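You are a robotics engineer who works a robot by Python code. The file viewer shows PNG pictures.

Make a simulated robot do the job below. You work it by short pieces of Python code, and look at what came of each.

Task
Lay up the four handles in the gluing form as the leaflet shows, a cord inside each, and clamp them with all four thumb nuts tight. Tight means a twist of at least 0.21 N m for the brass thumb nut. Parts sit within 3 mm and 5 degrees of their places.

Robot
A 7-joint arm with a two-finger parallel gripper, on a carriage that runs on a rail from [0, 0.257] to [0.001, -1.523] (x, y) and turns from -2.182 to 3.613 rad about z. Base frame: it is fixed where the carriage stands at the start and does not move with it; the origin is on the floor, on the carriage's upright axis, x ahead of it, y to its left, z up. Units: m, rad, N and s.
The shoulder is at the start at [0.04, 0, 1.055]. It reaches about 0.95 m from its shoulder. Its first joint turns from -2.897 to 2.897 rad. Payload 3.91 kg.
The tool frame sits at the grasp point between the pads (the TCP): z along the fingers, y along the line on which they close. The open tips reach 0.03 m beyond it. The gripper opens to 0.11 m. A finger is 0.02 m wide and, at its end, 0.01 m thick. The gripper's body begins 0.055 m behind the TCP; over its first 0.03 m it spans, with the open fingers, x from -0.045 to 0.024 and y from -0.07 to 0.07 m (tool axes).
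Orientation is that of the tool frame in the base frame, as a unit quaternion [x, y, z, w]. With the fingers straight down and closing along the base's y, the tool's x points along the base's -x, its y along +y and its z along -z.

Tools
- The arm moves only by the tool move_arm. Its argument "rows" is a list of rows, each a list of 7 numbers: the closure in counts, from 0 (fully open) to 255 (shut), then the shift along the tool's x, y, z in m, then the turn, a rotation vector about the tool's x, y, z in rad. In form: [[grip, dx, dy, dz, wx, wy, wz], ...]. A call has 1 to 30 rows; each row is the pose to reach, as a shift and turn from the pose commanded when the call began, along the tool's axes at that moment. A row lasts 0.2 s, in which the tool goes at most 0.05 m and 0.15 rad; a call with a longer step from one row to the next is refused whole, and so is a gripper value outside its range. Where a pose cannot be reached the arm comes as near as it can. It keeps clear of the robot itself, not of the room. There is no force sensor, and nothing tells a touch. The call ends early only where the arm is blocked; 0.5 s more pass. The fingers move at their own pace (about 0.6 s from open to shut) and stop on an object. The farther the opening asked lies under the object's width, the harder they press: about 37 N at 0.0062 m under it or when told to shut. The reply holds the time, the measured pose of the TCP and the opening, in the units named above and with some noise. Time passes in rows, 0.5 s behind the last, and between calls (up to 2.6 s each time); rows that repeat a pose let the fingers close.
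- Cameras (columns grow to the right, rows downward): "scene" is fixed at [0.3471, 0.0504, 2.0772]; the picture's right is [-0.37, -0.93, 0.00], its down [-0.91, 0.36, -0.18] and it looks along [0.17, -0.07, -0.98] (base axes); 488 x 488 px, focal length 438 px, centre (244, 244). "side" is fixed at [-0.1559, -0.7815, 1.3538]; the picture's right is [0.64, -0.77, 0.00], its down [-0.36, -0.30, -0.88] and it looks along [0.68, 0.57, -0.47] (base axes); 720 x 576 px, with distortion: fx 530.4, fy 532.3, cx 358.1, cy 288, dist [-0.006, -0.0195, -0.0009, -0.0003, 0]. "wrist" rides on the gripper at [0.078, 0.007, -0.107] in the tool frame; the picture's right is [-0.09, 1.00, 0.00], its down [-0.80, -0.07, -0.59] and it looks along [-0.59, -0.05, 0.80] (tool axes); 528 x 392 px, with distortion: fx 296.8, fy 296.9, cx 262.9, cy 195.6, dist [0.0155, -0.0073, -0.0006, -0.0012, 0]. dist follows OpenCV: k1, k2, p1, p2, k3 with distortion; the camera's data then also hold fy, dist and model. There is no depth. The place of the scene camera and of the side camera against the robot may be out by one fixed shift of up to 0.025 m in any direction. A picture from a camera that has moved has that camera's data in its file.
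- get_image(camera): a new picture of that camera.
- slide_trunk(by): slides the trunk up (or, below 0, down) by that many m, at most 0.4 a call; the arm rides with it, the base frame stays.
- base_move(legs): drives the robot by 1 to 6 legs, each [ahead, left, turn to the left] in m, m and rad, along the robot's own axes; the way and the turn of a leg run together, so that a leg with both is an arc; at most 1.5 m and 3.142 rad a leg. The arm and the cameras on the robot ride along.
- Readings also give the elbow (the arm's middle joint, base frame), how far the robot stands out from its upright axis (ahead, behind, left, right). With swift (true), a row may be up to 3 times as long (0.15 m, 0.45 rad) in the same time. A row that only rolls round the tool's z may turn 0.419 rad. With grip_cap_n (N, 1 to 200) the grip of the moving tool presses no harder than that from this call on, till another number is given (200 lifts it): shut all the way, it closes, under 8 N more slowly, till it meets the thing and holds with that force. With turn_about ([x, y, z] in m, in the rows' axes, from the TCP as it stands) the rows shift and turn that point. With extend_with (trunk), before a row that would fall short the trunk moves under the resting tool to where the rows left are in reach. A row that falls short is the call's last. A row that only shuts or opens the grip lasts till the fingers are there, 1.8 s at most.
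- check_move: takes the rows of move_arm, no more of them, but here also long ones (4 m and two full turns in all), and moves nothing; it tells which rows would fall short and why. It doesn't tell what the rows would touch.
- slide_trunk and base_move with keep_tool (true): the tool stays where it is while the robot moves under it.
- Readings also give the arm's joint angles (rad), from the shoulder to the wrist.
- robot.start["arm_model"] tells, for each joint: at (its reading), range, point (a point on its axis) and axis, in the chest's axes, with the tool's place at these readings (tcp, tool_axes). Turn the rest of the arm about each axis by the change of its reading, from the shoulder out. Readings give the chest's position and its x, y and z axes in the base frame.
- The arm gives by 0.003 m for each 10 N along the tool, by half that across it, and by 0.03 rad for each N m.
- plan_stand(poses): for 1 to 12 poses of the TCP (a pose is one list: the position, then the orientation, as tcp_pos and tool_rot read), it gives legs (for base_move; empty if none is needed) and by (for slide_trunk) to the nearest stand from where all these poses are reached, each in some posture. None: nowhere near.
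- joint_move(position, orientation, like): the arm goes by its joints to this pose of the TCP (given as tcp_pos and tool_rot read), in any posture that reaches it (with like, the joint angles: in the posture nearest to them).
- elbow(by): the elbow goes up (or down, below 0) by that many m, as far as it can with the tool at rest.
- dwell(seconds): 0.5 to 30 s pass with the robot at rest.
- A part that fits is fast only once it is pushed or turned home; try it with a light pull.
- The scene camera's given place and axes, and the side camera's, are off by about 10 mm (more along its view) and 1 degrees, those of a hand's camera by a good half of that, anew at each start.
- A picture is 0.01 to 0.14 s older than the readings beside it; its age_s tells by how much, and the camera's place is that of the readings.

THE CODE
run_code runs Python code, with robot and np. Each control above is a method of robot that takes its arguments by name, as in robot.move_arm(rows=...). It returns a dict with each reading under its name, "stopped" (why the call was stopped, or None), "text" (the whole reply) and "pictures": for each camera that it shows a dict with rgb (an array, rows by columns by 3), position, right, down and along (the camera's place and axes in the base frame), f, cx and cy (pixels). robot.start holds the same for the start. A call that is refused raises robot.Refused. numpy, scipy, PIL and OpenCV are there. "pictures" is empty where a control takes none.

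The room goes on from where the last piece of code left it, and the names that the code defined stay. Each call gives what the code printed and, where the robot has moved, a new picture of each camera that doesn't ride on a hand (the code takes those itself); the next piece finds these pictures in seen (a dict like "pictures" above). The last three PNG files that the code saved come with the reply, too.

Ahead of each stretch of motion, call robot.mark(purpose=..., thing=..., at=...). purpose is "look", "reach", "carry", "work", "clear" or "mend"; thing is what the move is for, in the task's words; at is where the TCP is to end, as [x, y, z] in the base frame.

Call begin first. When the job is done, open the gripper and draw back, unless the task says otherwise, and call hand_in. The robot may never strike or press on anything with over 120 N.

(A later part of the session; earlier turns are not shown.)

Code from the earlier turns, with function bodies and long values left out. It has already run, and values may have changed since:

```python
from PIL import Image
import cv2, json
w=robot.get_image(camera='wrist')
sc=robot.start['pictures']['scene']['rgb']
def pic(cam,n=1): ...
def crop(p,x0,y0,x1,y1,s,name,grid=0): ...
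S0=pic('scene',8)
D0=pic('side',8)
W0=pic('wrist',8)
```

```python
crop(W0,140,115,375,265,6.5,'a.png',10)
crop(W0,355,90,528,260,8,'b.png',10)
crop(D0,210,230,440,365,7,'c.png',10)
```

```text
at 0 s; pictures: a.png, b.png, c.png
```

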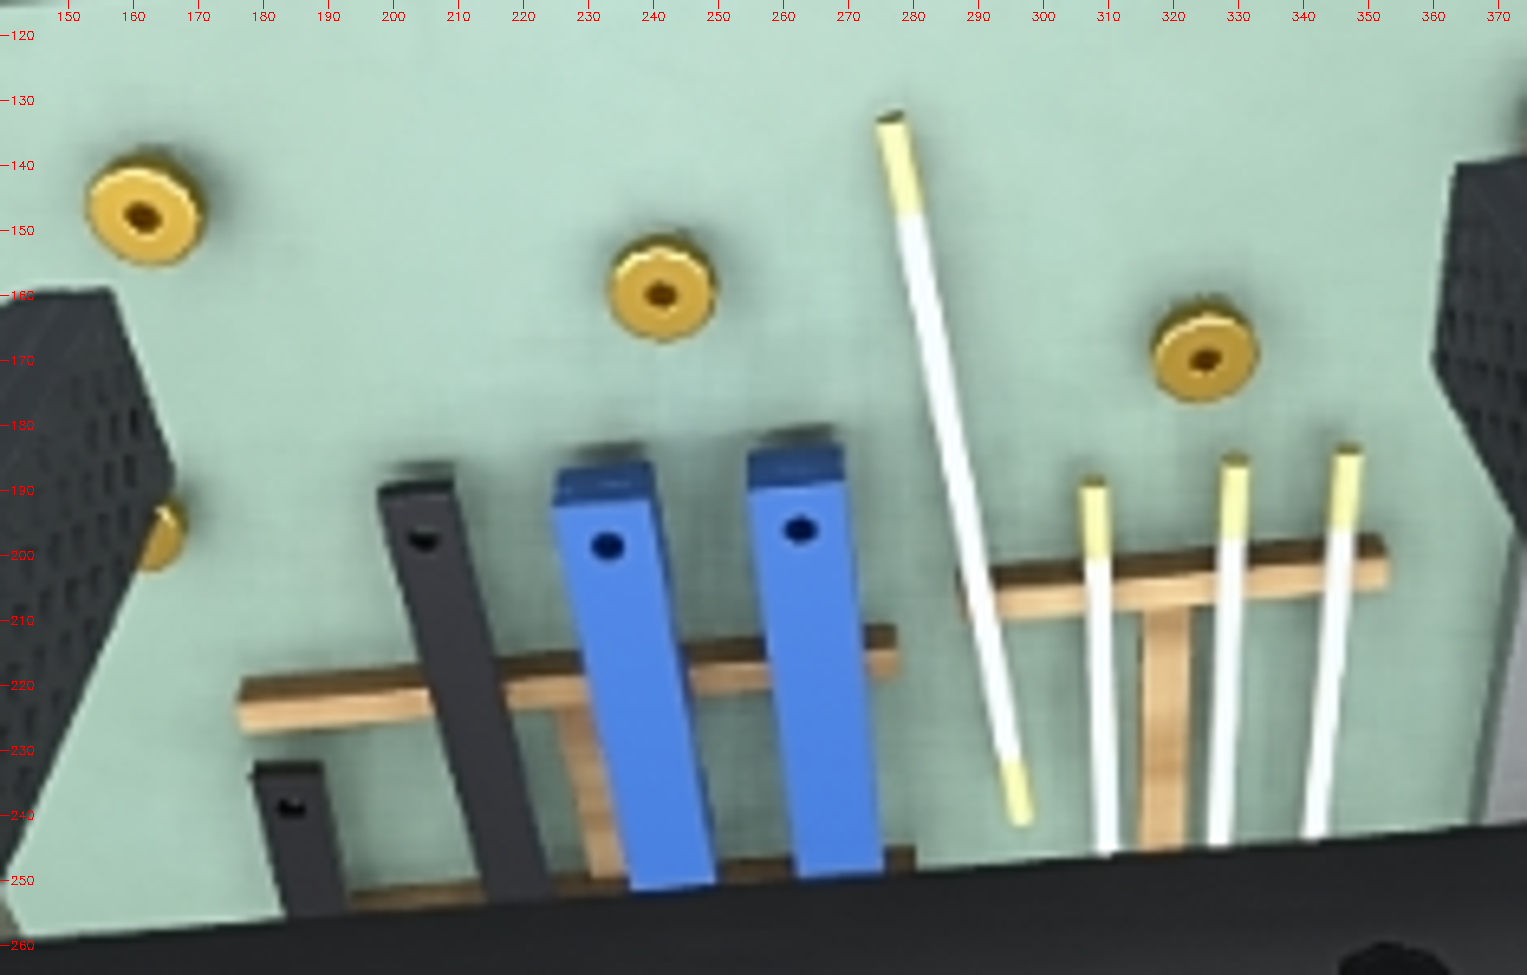

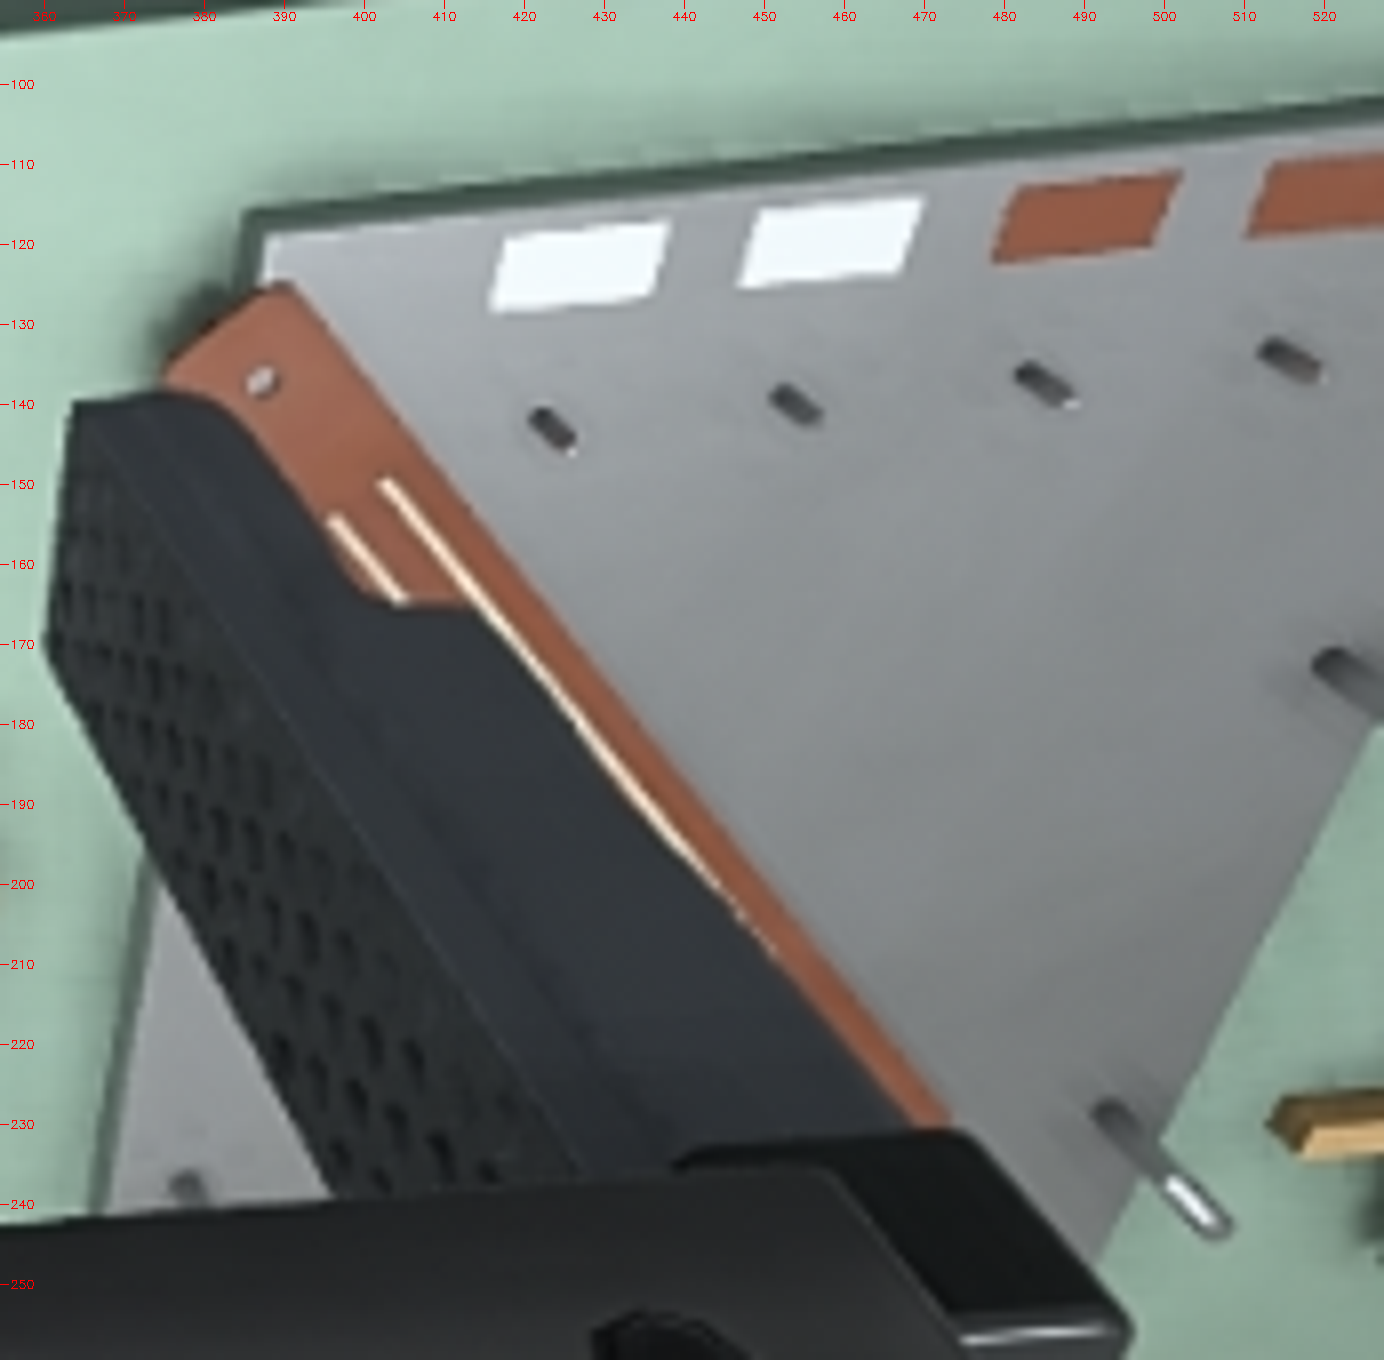

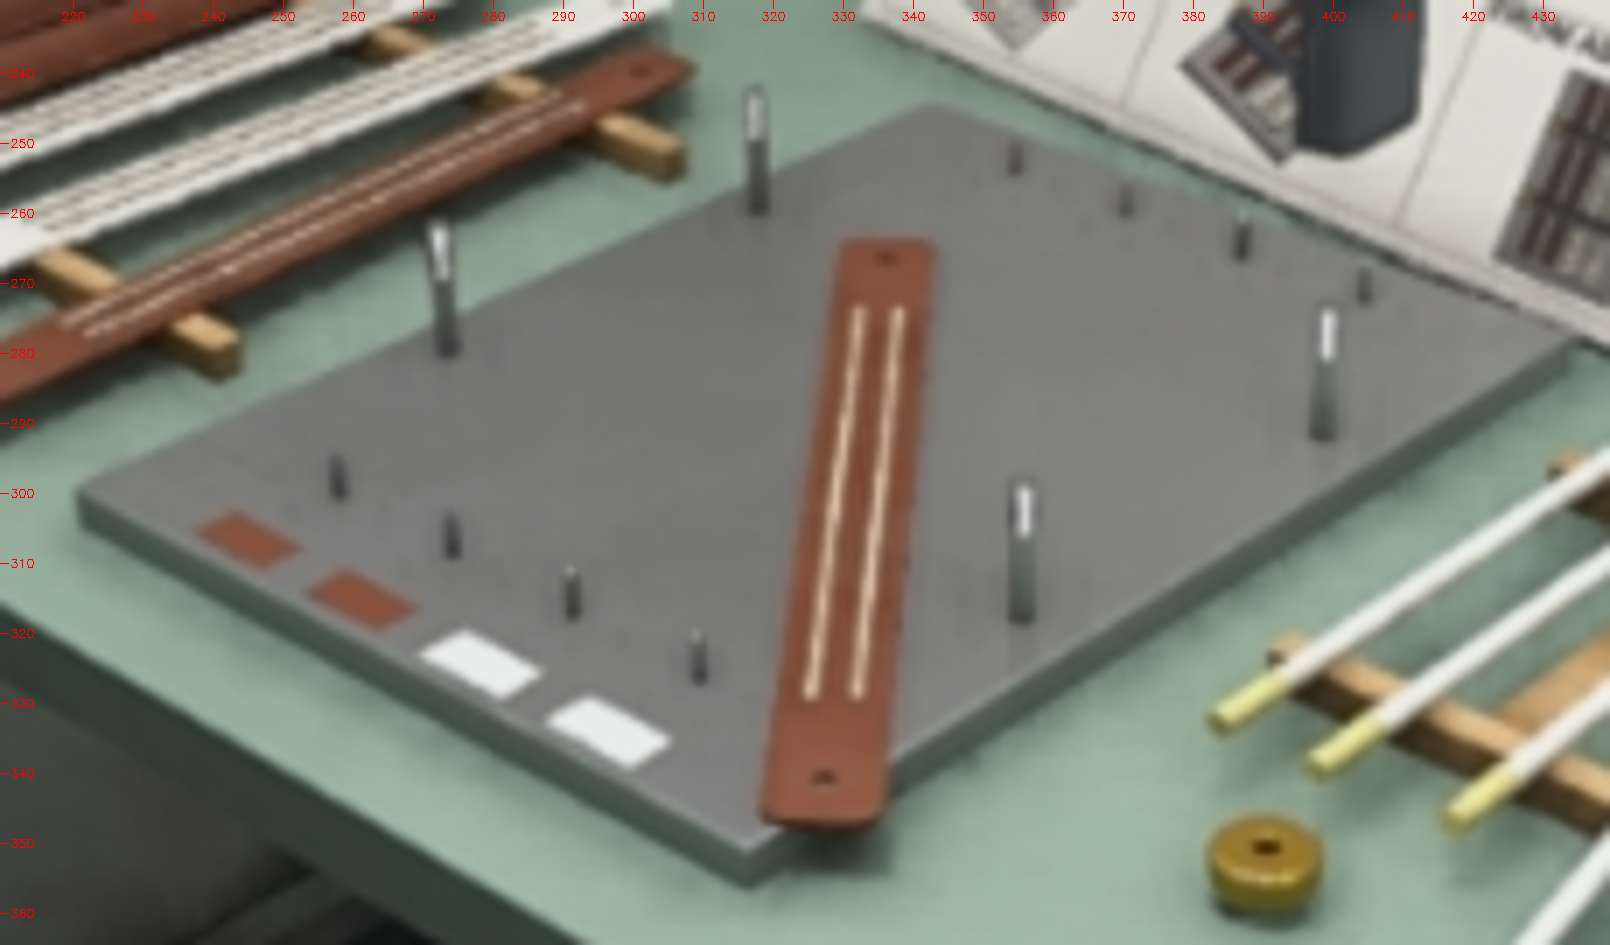

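```python
from scipy.spatial.transform import Rotation as Rot
from scipy.optimize import least_squares
np.set_printoptions(precision=4,suppress=True,linewidth=160)
def c2p(x0,y0,s,d): return {k:(x0+v[0]/s-.5,y0+v[1]/s-.5) for k,v in d.items()}
def blob(p,uv,r=2.6,sign=-1,ch=None):
    im=p['rgb'].astype(float); g=im.mean(2) if ch is None else im[...,ch]
    u,v=uv
    for it in range(4):
        R=int(r+3); x0=int(round(u))-R; y0=int(round(v))-R
        Y,X=np.mgrid[y0:y0+2*R+1,x0:x0+2*R+1]; G=g[np.clip(Y,0,g.shape[0]-1),np.clip(X,0,g.shape[1]-1)]
        d=np.hypot(X-u,Y-v); bg=np.median(G[(d>r-.3)&(d<r+1)])
        w=np.clip(sign*(G-bg),0,None)*np.clip(r+.5-d,0,1); w=np.clip(w-.2*w.max(),0,None)
        u=(w*X).sum()/w.sum(); v=(w*Y).sum()/w.sum()
    return (u,v)
oS={}; oD={}; oW={}
oS.update(c2p(175,145,8,dict(Lb1f=(371,510),Lb1n=(1088,887),cFL=(68,324),cFR=(733,68),cNR=(1128,962),cNL=(434,1250),sw0=(581,1148),sw1=(708,1098))))
oS.update(c2p(15,190,7,dict(Uw2f=(108,531),Uw2n=(468,1146),Uw1f=(391,397),Uw1n=(602,1086),Ub2f=(517,307),Ub2n=(755,982),Ub1f=(624,265),Ub1n=(866,938),Lw2f=(731,224),Lw2n=(976,892),Lw1f=(867,120),Lw1n=(1106,783),Lb2f=(1013,158),Lb2n=(1313,799))))
oS.update(c2p(275,75,8,dict(B1f=(476,451),B1n=(739,1009),B2f=(605,401),B2n=(871,956),K1f=(724,362),K1n=(990,916),K2f=(819,95),K2n=(1031,628),N1=(479,1212),N2=(875,1155),N3=(1230,1116),N4=(1192,849))))
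oD.update(c2p(100,190,4.5,dict(Uw2n=(98,242),Uw2f=(476,82),Uw1n=(153,249),Uw1f=(606,107),Ub2n=(247,273),Ub2f=(690,124),Ub1n=(295,297),Ub1f=(741,144),Lw2n=(347,325),Lw2f=(790,160),Lw1n=(456,349),Lw1f=(891,181),Lb2n=(483,422),Lb2f=(908,226))))
oD.update(c2p(360,270,5,dict(B1n=(492,450),B1f=(810,178),B2n=(640,517),B2f=(942,226),K1n=(792,619),K1f=(1077,302),K2n=(1106,539),K2f=(1394,314),N1=(154,405),N2=(458,635),N3=(794,906),N4=(1052,770))))
oD.update(c2p(210,230,7,dict(Lb1f=(885,258),Lb1n=(824,777),cNL=(78,488),cNR=(748,849),cFL=(932,101),sw0=(248,541),sw1=(362,601),sw2=(480,664),sw3=(608,733))))
oW.update(c2p(140,115,6.5,dict(N3=(143,217),N2=(660,295),N1=(1205,360),K1n=(423,540),B2n=(607,546),B1n=(800,529),K2n=(291,808))))
oW.update(c2p(355,90,8,dict(Lb1n=(262,381),cNR=(266,236),sw3=(580,266),sw2=(831,242),sw1=(1087,217))))
for k in oS:
    if k[0] in 'LUBN':
        n=blob(S0,oS[k],sign=1 if k[:3]=='Lb1' else -1); 
        if np.hypot(*(np.array(n)-oS[k]))>.4: print('S',k,n,oS[k])
        else: oS[k]=n
for k in oD:
    if k[0] in 'BNK' or k[:2] in('Lw',) or k[:3]=='Lb1':
        n=blob(D0,oD[k],r=3.5 if k[0] in 'BNK' else 2.3)
        if np.hypot(*(np.array(n)-oD[k]))>.4: print('D',k,n,oD[k])
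        else: oD[k]=n
def camRT(p):
    M=np.array([p['right'],p['down'],p['along']]).T; U,_,V=np.linalg.svd(M); return U@V,np.array(p['position'],float)
def projRT(p,R,t,X):
    c=(np.atleast_2d(X)-t)@R; x=c[:,0]/c[:,2]; y=c[:,1]/c[:,2]
    if 'dist' in p:
        k1,k2,p1,p2,k3=p['dist']; r2=x*x+y*y; f=1+k1*r2+k2*r2*r2
        x,y=x*f+2*p1*x*y+p2*(r2+2*x*x),y*f+p1*(r2+2*y*y)+2*p2*x*y
    return np.c_[p['f']*x+p['cx']-.5,p.get('fy',p['f'])*y+p['cy']-.5]
CAL={'scene':np.zeros(6),'side':np.zeros(6),'wrist':np.zeros(6)}
def cam(p,cal=None):
    R,t=camRT(p); e=(cal or CAL)[p['cam']]
    return R@Rot.from_rotvec(e[3:]).as_matrix(), t+R@e[:3]
def proj(p,X,cal=None): return projRT(p,*cam(p,cal),X)
def ray(p,uv):
    R,t=cam(p); K=np.array([[p['f'],0,p['cx']-.5],[0,p.get('fy',p['f']),p['cy']-.5],[0,0,1]])
    n=cv2.undistortPoints(np.array([[uv]],float),K,np.array(p.get('dist',np.zeros(5)),float))[0,0]
    d=R@np.r_[n,1]; return t,d/np.linalg.norm(d)
def onz(p,uv,z):
    t,d=ray(p,uv); return t+d*(z-t[2])/d[2]
def tri(obs):
    A=np.zeros((3,3)); b=np.zeros(3)
    for p,uv in obs:
        t,d=ray(p,uv); M=np.eye(3)-np.outer(d,d); A+=M; b+=M@t
    return np.linalg.solve(A,b)
S0['cam']='scene'; D0['cam']='side'; W0['cam']='wrist'
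_pic=pic
def pic(c,n=1):
    p=_pic(c,n); p['cam']=c; return p
VIEWS=[(S0,oS),(D0,oD),(W0,oW)]
def BA(views,show=True):
    names=sorted({k for p,o in views for k in o if sum(k in o2 for _,o2 in views)>1})
    X0=np.array([tri([(p,o[k]) for p,o in views if k in o]) for k in names])
    def un(x): return {'scene':x[:6],'side':x[6:12],'wrist':x[12:18]},x[18:].reshape(-1,3)
    def f(x):
        cal,X=un(x); r=[]
        for p,o in views:
            ks=[k for k in o if k in names]
            r.append(((proj(p,X[[names.index(k) for k in ks]],cal)-np.array([o[k] for k in ks]))/.3).ravel())
        r+=[x[:3]/.015,x[3:6]/.012,x[6:9]/.015,x[9:12]/.012,x[12:15]/.004,x[15:18]/.007]
        return np.concatenate(r)
    s=least_squares(f,np.r_[CAL['scene'],CAL['side'],CAL['wrist'],X0.ravel()],loss='soft_l1',x_scale=.01)
    cal,X=un(s.x); CAL.update(cal); print(cal,'rms',np.sqrt(np.mean(s.fun**2)))
    return dict(zip(names,X))
P=BA(VIEWS)
for k in P: print(k,P[k], [np.round(proj(p,P[k])[0]-o[k],2) for p,o in VIEWS if k in o])
for k in 'Lb1 Lb2 Lw1 Lw2 Ub1 Ub2 Uw1 Uw2 B1 B2 K1 K2'.split(): print(k,np.linalg.norm(P[k+'f']-P[k+'n']))
```

```text
D Lw2f (np.float64(273.01804044402235), np.float64(221.46172572972392)) (275.05555555555554, 225.05555555555554)
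D K1f (np.float64(575.0735294117646), np.float64(330.3562091503268)) (574.9, 329.9)
{'scene': array([ 0.0029,  0.0078, -0.0143, -0.007 ,  0.0103,  0.0021]), 'side': array([ 0.0039, -0.0035,  0.0248, -0.0033, -0.0029, -0.0276]), 'wrist': array([-0.0005, -0.0004,  0.0002,  0.0004,  0.0011,  0.0057])} rms 0.41249976222670726
B1f [ 0.7622 -0.4323  0.8343] [array([ 0.02, -0.04]), array([-0.03,  0.01])]
B1n [ 0.5244 -0.4335  0.8313] [array([-0.09,  0.06]), array([-0.04,  0.  ]), array([-0.1 ,  0.06])]
B2f [ 0.7621 -0.4863  0.8348] [array([-0.01,  0.02]), array([ 0.02, -0.01])]
B2n [ 0.5248 -0.488   0.8317] [array([-0.07,  0.12]), array([ 0.06, -0.02]), array([-0.01,  0.  ])]
K1f [ 0.7636 -0.5403  0.8237] [array([-0.11,  0.19]), array([ 0.11, -0.04])]
K1n [ 0.5251 -0.5423  0.8204] [array([ 0.03, -0.26]), array([ 0.05, -0.11]), array([ 0.04, -0.4 ])]
K2f [ 0.8571 -0.6292  0.8124] [array([ 0.05, -0.07]), array([-0.05,  0.02])]
K2n [ 0.6203 -0.603   0.8287] [array([ 0.34, -0.12]), array([-0.08,  0.11]), array([0.13, 0.1 ])]
Lb1f [ 0.6694 -0.0232  0.8142] [array([-0.02,  0.06]), array([ 0.05, -0.01])]
Lb1n [ 0.4377 -0.217   0.8124] [array([ 0.26, -0.07]), array([-0.1 ,  0.25]), array([0.15, 0.22])]
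Lb2f [0.7273 0.1522 0.811 ] [array([-0.02,  0.05]), array([ 0.05, -0.01])]
Lb2n [0.4259 0.1309 0.8078] [array([ 0.  , -0.01]), array([-0.01,  0.  ])]
Lw1f [0.7654 0.2049 0.812 ] [array([-0.07,  0.37]), array([ 0.29, -0.05])]
Lw1n [0.4643 0.2082 0.8073] [array([ 0.  , -0.03]), array([-0.02,  0.  ])]
Lw2f [0.7449 0.2731 0.8128] [array([ 0.01, -0.05]), array([-0.04,  0.01])]
Lw2n [0.4424 0.2736 0.8064] [array([-0.  ,  0.02]), array([ 0.02, -0.  ])]
N1 [ 0.4925 -0.3181  0.8111] [array([-0.02,  0.12]), array([-0.05,  0.04]), array([-0.05,  0.13])]
N2 [ 0.457  -0.4648  0.8122] [array([-0.07,  0.09]), array([ 0.02, -0.02]), array([-0.04,  0.01])]
N3 [ 0.421  -0.5953  0.8126] [array([-0.06, -0.06]), array([ 0.01, -0.03]), array([-0.03, -0.07])]
N4 [ 0.5196 -0.6283  0.8148] [array([ 0.01, -0.02]), array([-0.01,  0.  ])]
Ub1f [0.7468 0.3215 0.8094] [array([ 0.05, -0.27]), array([-0.24,  0.04])]
Ub1n [0.4418 0.3212 0.8077] [array([-0.01,  0.07]), array([ 0.06, -0.01])]
Ub2f [0.7457 0.3689 0.8102] [array([ 0.05, -0.28]), array([-0.26,  0.04])]
Ub2n [0.442  0.3692 0.8066] [array([-0.01,  0.12]), array([ 0.09, -0.01])]
Uw1f [0.7287 0.4305 0.8101] [array([ 0.02, -0.09]), array([-0.09,  0.02])]
Uw1n [0.4265 0.4413 0.8037] [array([-0.  ,  0.04]), array([ 0.04, -0.  ])]
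Uw2f [0.7222 0.5636 0.7951] [array([ 0.  , -0.03]), array([-0.03,  0.  ])]
Uw2n [0.4248 0.5044 0.7896] [array([-0.01,  0.09]), array([ 0.08, -0.01])]
cFL [0.78   0.0567 0.8117] [array([-0.06,  0.19]), array([ 0.15, -0.04])]
cNL [0.4061 0.056  0.8054] [array([ 0.04, -0.31]), array([-0.17,  0.02])]
cNR [ 0.4075 -0.2196  0.8077] [array([-0.04,  0.02]), array([ 0.01, -0.04]), array([-0.03, -0.02])]
sw0 [ 0.4194 -0.0069  0.807 ] [array([-0.01,  0.06]), array([ 0.04, -0.01])]
sw1 [ 0.4192 -0.0568  0.8079] [array([-0.06, -0.06]), array([-0.09, -0.12]), array([-0.1 , -0.06])]
sw2 [ 0.4197 -0.1059  0.8079] [array([0.16, 0.01]), array([ 0.08, -0.07])]
sw3 [ 0.4205 -0.1548  0.8071] [array([-0.02,  0.  ]), array([-0.01,  0.01])]
Lb1 0.3020728252202454
Lb2 0.3021461493179073
Lw1 0.3011923705255347
Lw2 0.30255584350274184
Ub1 0.30500484840826164
Ub2 0.3036797810550634
Uw1 0.3024595794042192
Uw2 0.3033071743678573
B1 0.23781775249825843
B2 0.23734982860794318
K1 0.23853104635295264
K2 0.23876969015620084
at 0 s; pictures: none, as the robot has not moved
```

```python
st=robot.start
Rt=Rot.from_quat(st['tool_rot']).as_matrix(); pt=np.array(st['tcp_pos'])
Rc,tc=camRT(W0)
print('handeye',Rt.T@(tc-pt),Rt.T@Rc)
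tips=np.array([[sx*.01,sy*y,.03] for sy in(-1,1) for y in (.055,.065) for sx in (-1,1)])
def over(p,x0,y0,x1,y1,s,name,pts=(),lines=(),grid=10,gam=1):
    im=p['rgb']
    if gam!=1: im=(255*(im/255.)**gam).astype(np.uint8)
    crop(im,x0,y0,x1,y1,s,name,grid); a=np.array(Image.open(name))
    def T(uv): return (np.asarray(uv)+.5-[x0,y0])*s
    for uv in pts:
        q=T(uv); cv2.circle(a,(int(q[0]*16),int(q[1]*16)),40,(255,0,255),1,cv2.LINE_AA,4)
    for L in lines:
        cv2.polylines(a,[(T(L)*16).astype(np.int32)],False,(0,255,255),1,cv2.LINE_AA,4)
    Image.fromarray(a).save(name)
print(proj(W0,pt+tips@Rt.T)); print(proj(D0,pt+tips@Rt.T))
over(W0,110,120,420,270,5,'a.png',proj(W0,pt+tips@Rt.T),gam=.6)
over(D0,290,130,440,270,8,'b.png',proj(D0,pt+tips@Rt.T),gam=.6)
over(S0,400,210,488,310,10,'c.png',proj(S0,pt+tips@Rt.T),gam=.6)
```

```text
handeye [ 0.0772  0.0076 -0.1053] [[-0.0889 -0.8001 -0.5932]
 [ 0.996  -0.0702 -0.0545]
 [ 0.002  -0.5957  0.8032]]
[[163.9113 184.7968]
 [152.4637 152.5553]
 [146.0756 186.1932]
 [133.2487 154.1489]
 [366.8128 168.6827]
 [371.59   133.8673]
 [386.0456 167.1336]
 [392.4289 132.0416]]
[[400.3754 236.6825]
 [388.7193 242.1022]
 [408.0482 239.2854]
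 [396.4616 244.8271]
 [325.2099 211.1835]
 [313.0843 215.4814]
 [319.1188 209.1172]
 [306.972  213.33  ]]
at 0 s; pictures: a.png, b.png, c.png
```

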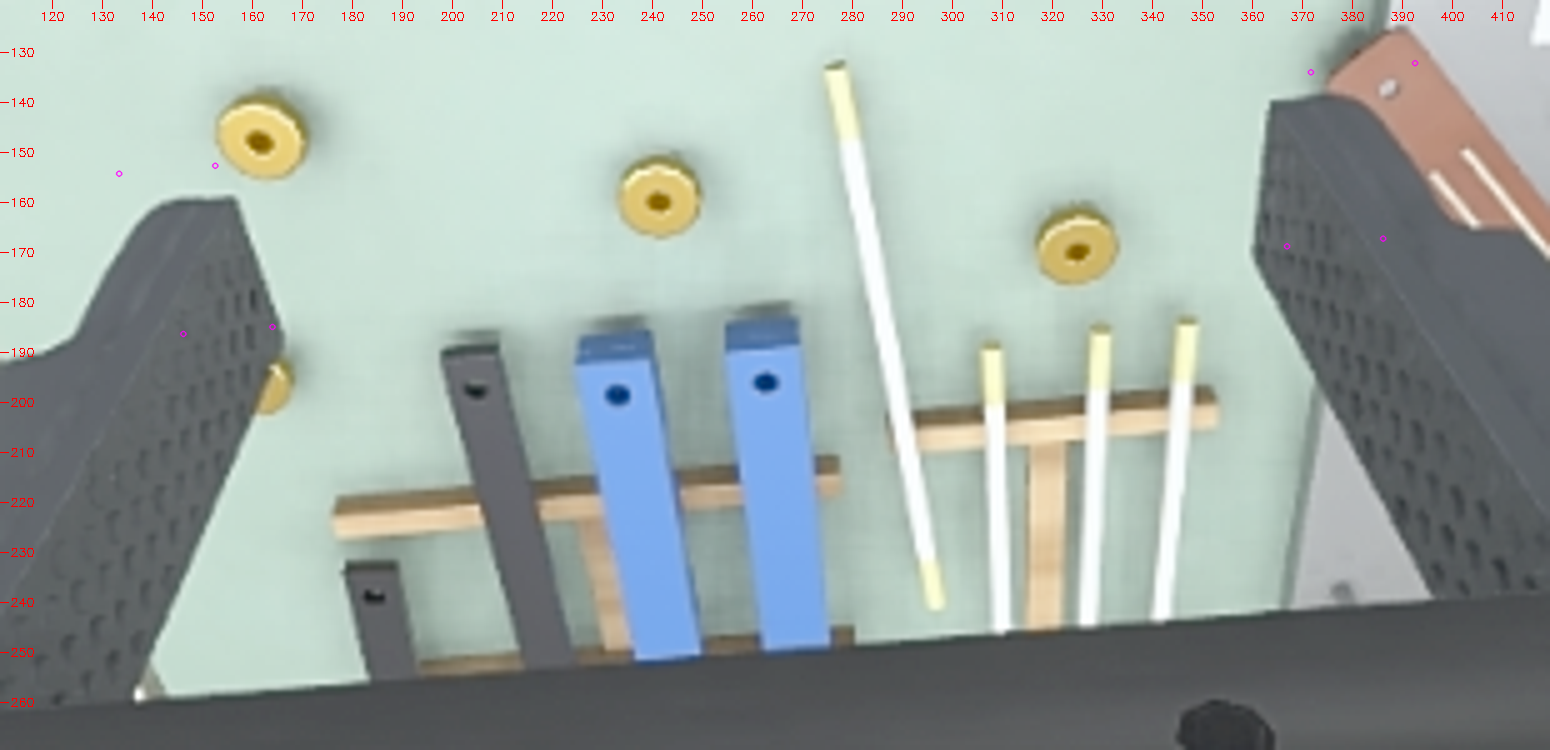

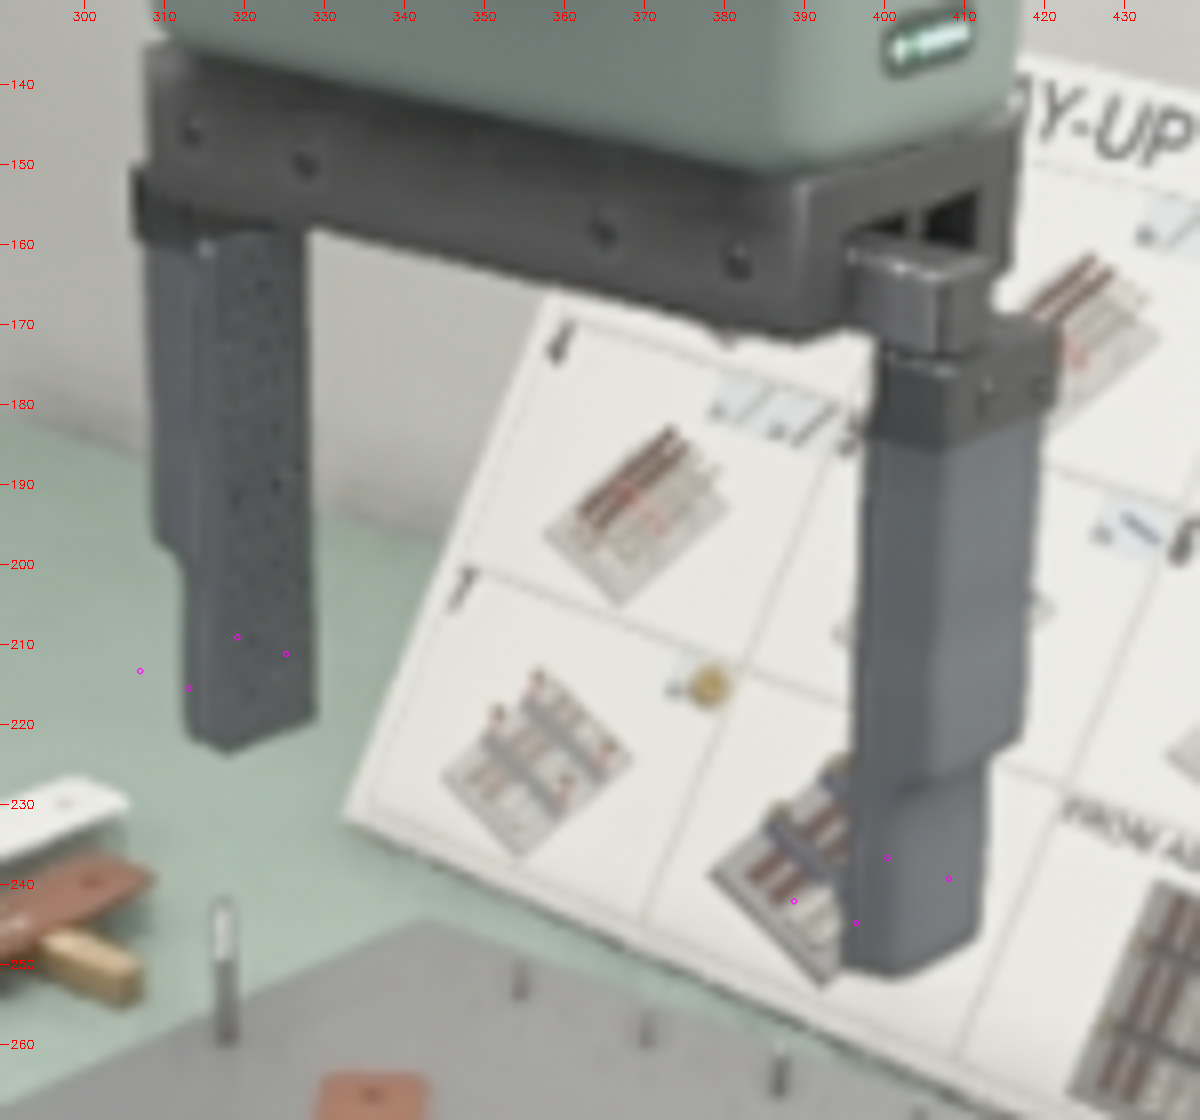

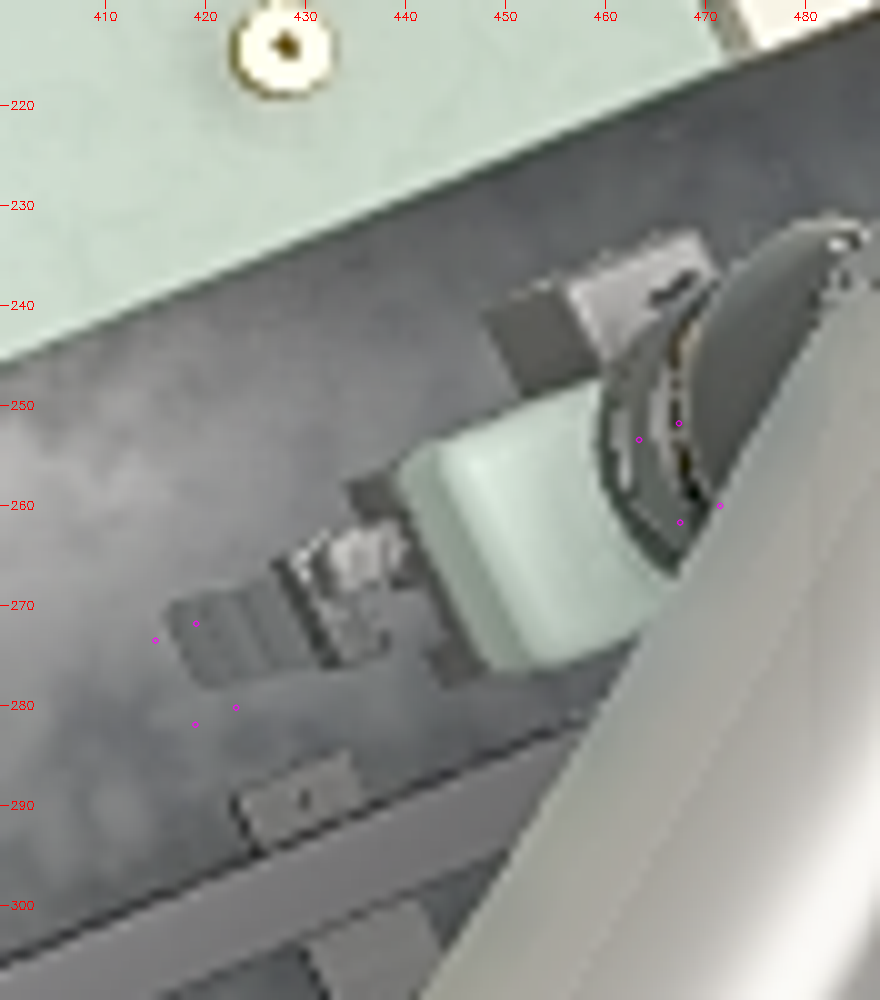

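```python
HE_t=np.array([0.0776,0.007,-0.1066])
Rdown=np.diag([-1.,1,-1])
HE_R=Rdown.T@camRT(W0)[0]
def toolpose(w):
    R,t=camRT(w); Rt=R@HE_R.T; return Rt,t-Rt@HE_t
print(toolpose(W0))
crop((255*(W0['rgb']/255.)**.5).astype(np.uint8),60,240,470,310,3.8,'a.png',10)
crop((255*(W0['rgb']/255.)**.6).astype(np.uint8),135,150,185,200,16,'b.png',5)
crop((255*(W0['rgb']/255.)**.6).astype(np.uint8),345,130,395,180,16,'c.png',5)
for uv in [(79.5,287.5),(158,282),(354.5,267),(439,260.5)]: print(blob(W0,uv,r=11.5))
for uv in [(313.6,146.1),(327.6,149.9),(364.9,158.4),(381.7,162.4)]: print(blob(D0,uv,r=2.8))
```

```text
(array([[-1.,  0., -0.],
       [-0.,  1.,  0.],
       [-0., -0., -1.]]), array([ 0.2801, -0.4121,  1.1591]))
(np.float64(80.34516266080834), np.float64(287.1626952855993))
(np.float64(158.3006162101601), np.float64(281.4507179290621))
(np.float64(354.57100248864907), np.float64(266.7424913087255))
(np.float64(438.4487945852444), np.float64(260.810115168408))
(np.float64(313.34238988881987), np.float64(146.2974696122766))
(np.float64(327.6170774647887), np.float64(150.19102112676055))
(np.float64(364.7841643095355), np.float64(158.52542742679157))
(np.float64(381.5096932047267), np.float64(162.73458994670807))
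at 0 s; pictures: a.png, b.png, c.png
```

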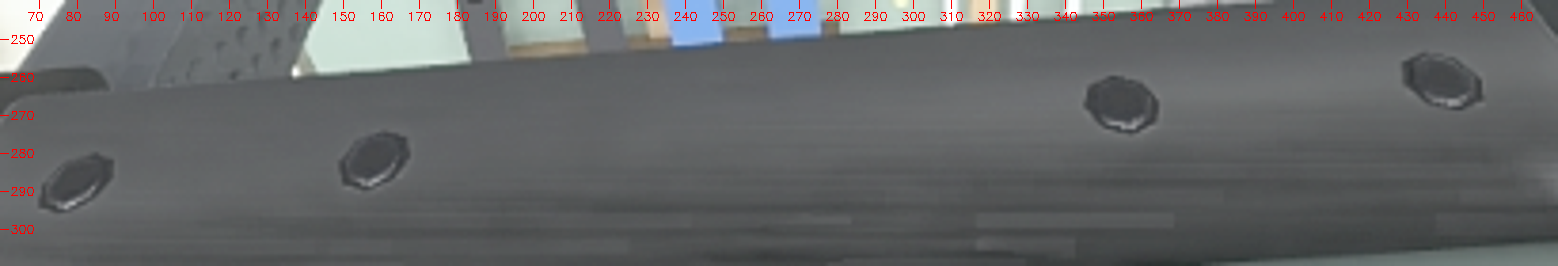

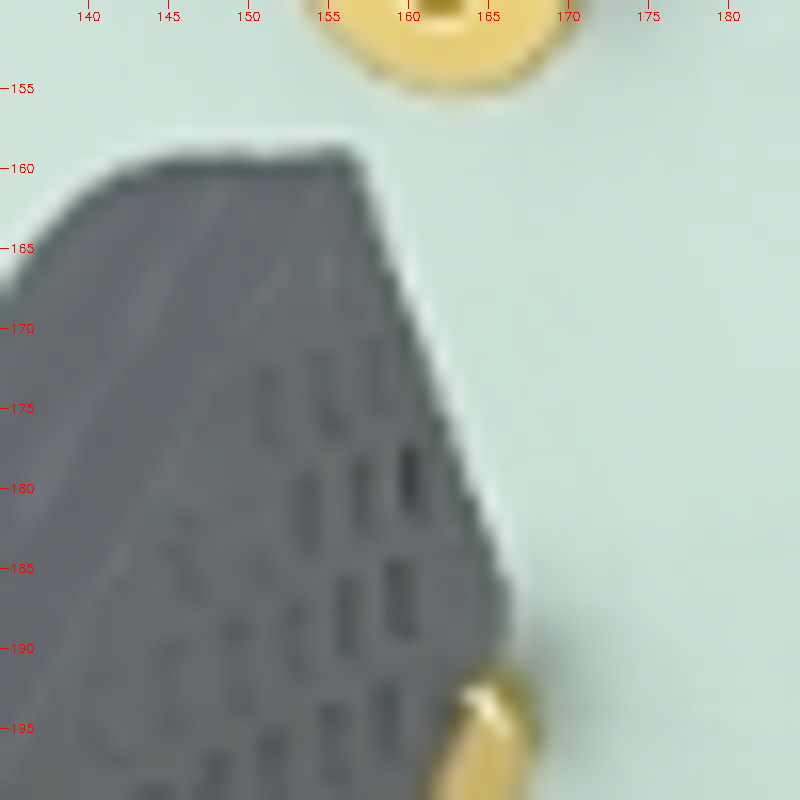

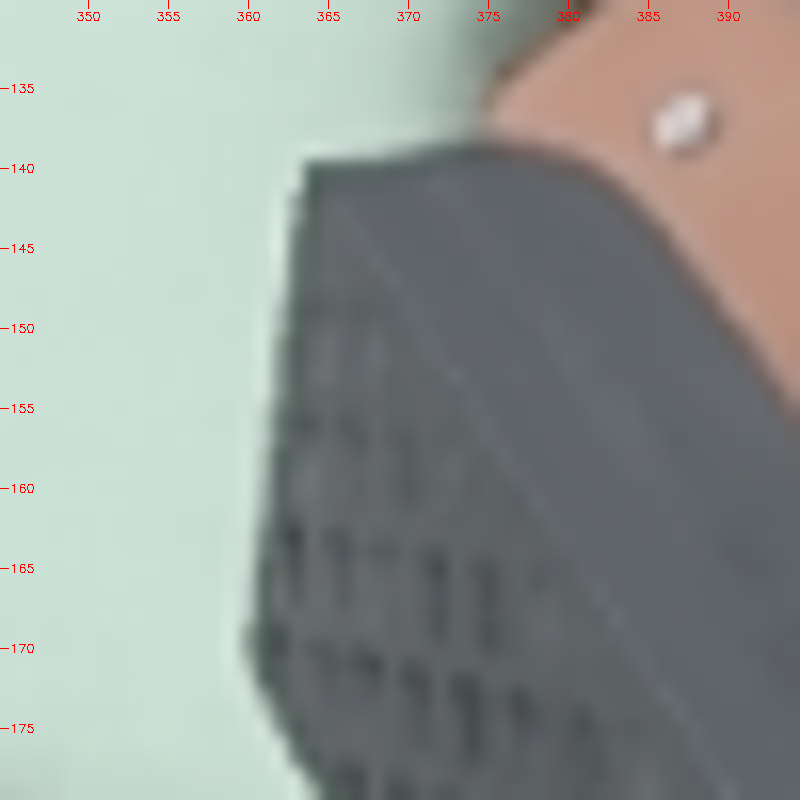

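```python
oW.update({'@s-b':(79.7,287.6),'@s-a':(158.2,281.7),'@s+a':(354.6,267.0),'@s+b':(439.0,260.7),'@t+-':(156.5,158.5),'@t--':(166.6,188.3),'@t++':(363.5,139.5),'@t-+':(360.2,170.0)})
oD.update({'@s+b':(313.4,146.3),'@s+a':(327.6,150.2),'@s-a':(364.8,158.5),'@s-b':(381.5,162.7),'@t++':(317.7,223.3),'@t-+':(328.7,218.8)})
for p in (S0,D0,W0): p['tool']=toolpose(W0)
G=np.array([.024,.03,.055,-.066,.0093,.11,.0295])
def toolpt(k,G):
    s=lambda c:1 if c=='+' else -1
    if k[1]=='s': return np.array([G[0],s(k[2])*(G[1] if k[3]=='a' else G[2]),G[3]])
    return np.array([s(k[2])*G[4],s(k[3])*G[5]/2,G[6]])
LEVEL=[['cFL','cNL','cNR','cFR','sw0','sw1','sw2','sw3'],['N1','N2','N3','N4'],['B1f','B1n','B2f','B2n'],['K1f','K1n'],['Lb1f','Lb1n'],[a+b for a in('Lb2','Lw1','Lw2') for b in 'nf'],[a+b for a in('Ub1','Ub2','Uw1') for b in 'nf']]
EXTRA=[]
def BA(views,show=True):
    global G
    names=sorted({k for p,o in views for k in o if k[0]!='@' and sum(k in o2 for _,o2 in views)>1})
    ix={k:i for i,k in enumerate(names)}
    X0=np.array([tri([(p,o[k]) for p,o in views if k in o]) for k in names])
    base=[camRT(p) for p,o in views]
    def un(x): return {'scene':x[:6],'side':x[6:12],'wrist':x[12:18]},x[18:25],x[25:].reshape(-1,3)
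    def f(x):
        cal,g,X=un(x); r=[]
        Rs={c:Rot.from_rotvec(cal[c][3:]).as_matrix() for c in cal}
        for (p,o),(R,t) in zip(views,base):
            ks=[k for k in o if k in ix or k[0]=='@']
            XX=np.array([X[ix[k]] if k in ix else p['tool'][0]@toolpt(k,g)+p['tool'][1] for k in ks])
            sg=np.array([.5 if k[0] in '@c' else .25 for k in ks])[:,None]
            r.append(((projRT(p,R@Rs[p['cam']],t+R@cal[p['cam']][:3],XX)-np.array([o[k] for k in ks]))/sg).ravel())
        r+=[x[:3]/.015,x[3:6]/.015,x[6:9]/.015,x[9:12]/.015,x[12:15]/.005,x[15:18]/.008,(g[4:]-[.0093,.11,.0295])/[.0005,.0004,.0007]]
        for L in LEVEL:
            z=X[[ix[k] for k in L if k in ix],2]
            if len(z)>1: r.append((z-z.mean())/.0002)
        Pd=lambda k:X[ix[k]]
        for fn in EXTRA: r.append(np.atleast_1d(fn(Pd)))
        return np.concatenate(r)
    s=least_squares(f,np.r_[CAL['scene'],CAL['side'],CAL['wrist'],G,X0.ravel()],loss='soft_l1',x_scale=.01)
    cal,G,X=un(s.x); CAL.update(cal); 
    sd=np.sqrt(np.diag(np.linalg.pinv(s.jac.T@s.jac)))
    if show: print(cal,G,'rms',np.sqrt(np.mean(s.fun**2)),'\nsd wrist',sd[12:18],'sd pt',sd[25:].reshape(-1,3)[ix['sw1']])
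    return dict(zip(names,X))
def same(L):
    def fn(Q):
        d=np.array([np.linalg.norm(Q(k+'f')-Q(k+'n')) for k in L]); return (d-d.mean())/.0002
    return fn
EXTRA=[same('Lb1 Lb2 Lw1 Lw2 Ub1 Ub2 Uw1 Uw2'.split()),same('B1 B2 K1 K2'.split())]
P=BA(VIEWS)
def report():
    for k in P: print(k,P[k], *[np.round(proj(p,P[k])[0]-o[k],1) for p,o in VIEWS if k in o])
    for p,o in VIEWS:
        for k in o:
            if k[0]=='@': print(p['cam'],k,np.round(proj(p,p['tool'][0]@toolpt(k,G)+p['tool'][1])[0]-o[k],1))
report()
for k in 'Lb1 B1'.split(): print(k,np.linalg.norm(P[k+'f']-P[k+'n']))
```

```text
{'scene': array([ 0.001 , -0.0014, -0.0215, -0.0174,  0.0097,  0.0072]), 'side': array([-0.0012, -0.0143,  0.0205, -0.0093, -0.0038, -0.0135]), 'wrist': array([-0.0005, -0.0014, -0.0067,  0.0033,  0.0083,  0.0144])} [ 0.0221  0.0251  0.0457 -0.0623  0.0095  0.1099  0.0296] rms 0.5573672417476347 
sd wrist [0.0002 0.0006 0.0009 0.002  0.0017 0.0016] sd pt [0.002  0.0029 0.0032]
B1f [ 0.7569 -0.4293  0.8354] [ 0.  -0.1] [-0. -0.]
B1n [ 0.5186 -0.4291  0.8354] [-0.   0.1] [-0.  0.] [-0.1  0. ]
B2f [ 0.7569 -0.4833  0.8354] [-0.1 -0.1] [ 0.1 -0. ]
B2n [ 0.5186 -0.4836  0.8354] [-0.   0.2] [0. 0.] [-0. -0.]
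K1f [ 0.7572 -0.5373  0.8239] [-0.1  0.3] [0.1 0.1]
K1n [ 0.5188 -0.5378  0.8238] [ 0.  -0.3] [ 0.1 -0.3] [-0.  -0.3]
K2f [ 0.8505 -0.6269  0.8111] [0.1 0. ] [-0. -0.]
K2n [ 0.6145 -0.5991  0.83  ] [ 0.2 -0.3] [-0.1  0.1] [0.1 0. ]
Lb1f [ 0.6658 -0.019   0.8191] [-0.1 -0. ] [ 0. -0.]
Lb1n [ 0.4323 -0.2122  0.8192] [ 0.5 -0. ] [-0.   0.4] [0.2 0.1]
Lb2f [0.7246 0.156  0.8167] [-0.1 -0.1] [ 0.1 -0.2]
Lb2n [0.4222 0.1362 0.8168] [0.  0.1] [-0.1  0.1]
Lw1f [0.7639 0.2087 0.8167] [-0.2  0.1] [ 0.5 -0. ]
Lw1n [0.4609 0.213  0.8167] [0.1 0.1] [-0.1 -0. ]
Lw2f [0.7429 0.2773 0.8168] [-0.  0.] [-0.1  0.6]
Lw2n [0.4397 0.2786 0.8167] [-0. -0.] [ 0.1 -0.1]
N1 [ 0.4868 -0.3134  0.8167] [0.1 0.1] [-0.  -0.1] [0.  0.1]
N2 [ 0.4507 -0.4599  0.8168] [-0.1  0.1] [0. 0.] [0. 0.]
N3 [ 0.4141 -0.5901  0.8167] [-0.1 -0. ] [-0.1 -0.1] [-0.2  0. ]
N4 [ 0.5133 -0.6239  0.8168] [-0.2 -0.1] [-0.   0.1]
Ub1f [0.743  0.3245 0.8168] [ 0.3 -0. ] [-0.6 -0.2]
Ub1n [0.4399 0.327  0.8169] [-0.3 -0. ] [0.2 0.2]
Ub2f [0.7431 0.3727 0.8168] [ 0.1 -0.2] [-0.5  0. ]
Ub2n [0.44   0.3744 0.8168] [-0.1  0.1] [0.2 0.1]
Uw1f [0.7272 0.4344 0.8168] [ 0.  -0.2] [-0.1  0.1]
Uw1n [0.4243 0.4455 0.8168] [0.1 0.1] [-0.  -0.5]
Uw2f [0.7208 0.5672 0.8034] [ 0.1 -0. ] [-0.1 -0. ]
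Uw2n [0.4232 0.5095 0.8012] [-0.1  0.1] [ 0.1 -0. ]
cFL [0.7769 0.0604 0.8154] [-0.1  0.1] [0.1 0. ]
cNL [0.4019 0.061  0.8154] [ 0.2 -0.2] [-0.2 -0.3]
cNR [ 0.4018 -0.2148  0.8154] [0.3 0.1] [ 0.1 -0.1] [0.1 0. ]
sw0 [ 0.4152 -0.0015  0.8154] [-0.   0.1] [ 0.1 -0. ]
sw1 [ 0.415  -0.0511  0.8154] [-0.2 -0. ] [-0.1  0. ] [-0.1 -0. ]
sw2 [ 0.415  -0.1006  0.8154] [0.2 0.1] [ 0.1 -0. ]
sw3 [ 0.4148 -0.1504  0.8154] [ 0.1 -0.1] [ 0.  -0.1]
side @s+b [-0.2  0.2]
side @s+a [-0.1 -0.4]
side @s-a [0.1 0.1]
side @s-b [ 0.1 -0.2]
side @t++ [-0.1 -0. ]
side @t-+ [0.1 0.1]
wrist @s-b [0.1 0.1]
wrist @s-a [-0. -0.]
wrist @s+a [-0.1 -0.1]
wrist @s+b [ 0.1 -0. ]
wrist @t+- [-0.1  0.2]
wrist @t-- [-0.1 -0.7]
wrist @t++ [ 0.1 -0. ]
wrist @t-+ [-0.2  0.4]
Lb1 0.30306341791812913
B1 0.2383187366907913
at 0 s; pictures: none, as the robot has not moved
```

```python
from scipy.spatial.transform import Slerp
def ori(yaw,pitch=0.,roll=0.):
    # yaw: heading of the part's long axis; pitch>0: its far end is higher; roll about that axis
    return (Rot.from_euler('z',yaw)*Rot.from_euler('y',-pitch)*Rot.from_euler('x',roll)).as_matrix()@Rdown
def ypr(R):
    a=Rot.from_matrix(R@Rdown.T).as_euler('ZYX'); return np.array([a[0],-a[1],a[2]])
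def cnt(gap): return int(round(255*(1-gap/.11)))
CMD={'R':Rdown.copy(),'p':toolpose(W0)[1].copy(),'g':0}
LOG=[]
def plan(wps,vmax=.046,wmax=.14,a0=.012,a1=.006,blend=.03):
    """wps: list of (pos,R,grip). One flowing path with rounded corners, eased at both ends."""
    ps=[CMD['p']]+[np.array(w[0],float) for w in wps]; Rs=[CMD['R']]+[w[1] for w in wps]; gs=[CMD['g']]+[w[2] for w in wps]
    n=len(wps); u=np.linspace(0,n,n*400+1)
    pp=np.array([np.interp(u,range(n+1),np.array(ps)[:,i]) for i in range(3)]).T
    for i in range(1,n):
        l0=np.linalg.norm(ps[i]-ps[i-1]); l1=np.linalg.norm(ps[i+1]-ps[i])
        if min(l0,l1)<1e-4: continue
        r=min(blend,.48*l0,.48*l1); ua=i-r/l0; ub=i+r/l1
        A=ps[i]+(ps[i-1]-ps[i])*r/l0; B=ps[i]+(ps[i+1]-ps[i])*r/l1
        m=(u>ua)&(u<ub); t=np.where(u[m]<i,.5*(u[m]-ua)/(i-ua),.5+.5*(u[m]-i)/(ub-i))[:,None]
        pp[m]=(1-t)**2*A+2*t*(1-t)*ps[i]+t*t*B
    rr=Slerp(range(n+1),Rot.from_matrix(Rs))(u); gg=np.interp(u,range(n+1),gs)
    dp=np.linalg.norm(np.diff(pp,axis=0),axis=1); dr=(rr[1:]*rr[:-1].inv()).magnitude()
    ds=np.maximum(dp,dr*vmax/wmax)+1e-9; s=np.r_[0,np.cumsum(ds)]; sm=(s[1:]+s[:-1])/2
    v=np.minimum(vmax,np.minimum(np.sqrt(2*a0*sm),np.sqrt(2*a1*(s[-1]-sm))))+1e-6
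    T=np.r_[0,np.cumsum(ds/v)]; N=max(1,int(np.ceil(T[-1]-.15)))
    uu=np.interp(np.arange(1,N+1)/N*T[-1],T,u)
    P_=np.array([np.interp(uu,u,pp[:,i]) for i in range(3)]).T
    R_=Slerp(range(n+1),Rot.from_matrix(Rs))(np.clip(uu,0,n)).as_matrix()
    G_=[gs[min(n,int(np.ceil(x-1e-9)))] for x in uu]
    return list(zip(P_,R_,G_))
def torows(tr):
    R0,p0=CMD['R'],CMD['p']
    return [[int(g)]+[float(x) for x in R0.T@(p-p0)]+[float(x) for x in Rot.from_matrix(R0.T@R).as_rotvec()] for p,R,g in tr]
def now():
    w=pic('wrist'); return toolpose(w)
def run(tr,quiet=False,**kw):
    global LAST
    while tr:
        part,tr=tr[:30],tr[30:]
        r=robot.move_arm(rows=torows(part),**kw); LAST=r
        CMD.update(p=np.array(part[-1][0]),R=part[-1][1],g=part[-1][2])
        if r['stopped']: print('STOPPED',r['text']); raise RuntimeError('stopped')
    R,p=now(); LOG.append((CMD['p'].copy(),CMD['R'].copy(),p,R,{k:v for k,v in r.items() if k!='pictures'}))
    if not quiet: print('t',r['clock'],'at',p,'ypr',ypr(R),'| err mm',np.round((p-CMD['p'])*1e3,2),'mrad',np.round(Rot.from_matrix(R@CMD['R'].T).as_rotvec()*1e3,1),'gap',r['finger_gap'],'q',r['joint angles'])
    return r
def go(wps,kw={},**k): return run(plan(wps,**k),**kw)
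def snap(n=4):
    w=pic('wrist',n); s=pic('scene',n); d=pic('side',n)
    for p in (w,s,d): p['tool']=toolpose(w)
    return w,s,d
c=(P['Lb1f']+P['Lb1n'])/2; d=P['Lb1f']-P['Lb1n']; yaw=np.arctan2(d[1],d[0])
tr=plan([([.44,-.19,1.07],ori(.30),cnt(.056))])
print(len(tr),robot.check_move(rows=torows(tr))['text'])
robot.mark(purpose='reach',thing='brown lower strip',at=[float(c[0]),float(c[1]),.846])
r=run(tr); print(r['text'],r['pictures'].keys())
W1,S1,D1=snap()
print(W1['position'],r['pictures']['wrist']['position'] if 'wrist' in r['pictures'] else None)
crop(W1,0,0,528,280,3,'a.png',20)
crop(D1,320,125,520,295,7,'b.png',20)
```

```text
12 every row is in reach
t 2.9 at [ 0.4399 -0.19    1.0706] ypr [ 0.3     0.0019 -0.0047] | err mm [-0.06  0.03  0.58] mrad [-3.9 -3.2  0. ] gap 0.0556 q [0.459, 0.192, 0.019, 1.897, -0.007, 1.047, -0.737]
clock: 2.9
tcp_pos: [0.4384, -0.1893, 1.0698]
tool_rot: [-0.149, 0.989, -0.003, 0.001]
finger_gap: 0.0556
joint angles: [0.459, 0.192, 0.019, 1.897, -0.007, 1.047, -0.737]
elbow: [0.1427, -0.047, 1.4218]
joints allow a turn about the tool's z of: [3.84, -2.269]
trunk travel left (down, up): [-0.5, 0.09]
robot x, y, heading: [0.0004, 0.0009, 0.001]
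stands out: [0.494, 0.209, 0.467, 1.733]
chest position: [-0.0006, -0.0008, 1.0563]
chest axes: [[1.0, 0.0, 0.0], [0.0, 1.0, 0.0], [0.0, 0.0, 1.0]] dict_keys([])
[ 0.3634 -0.2058  1.177 ] None
at 3 s; pictures: scene, side, a.png, b.png
```

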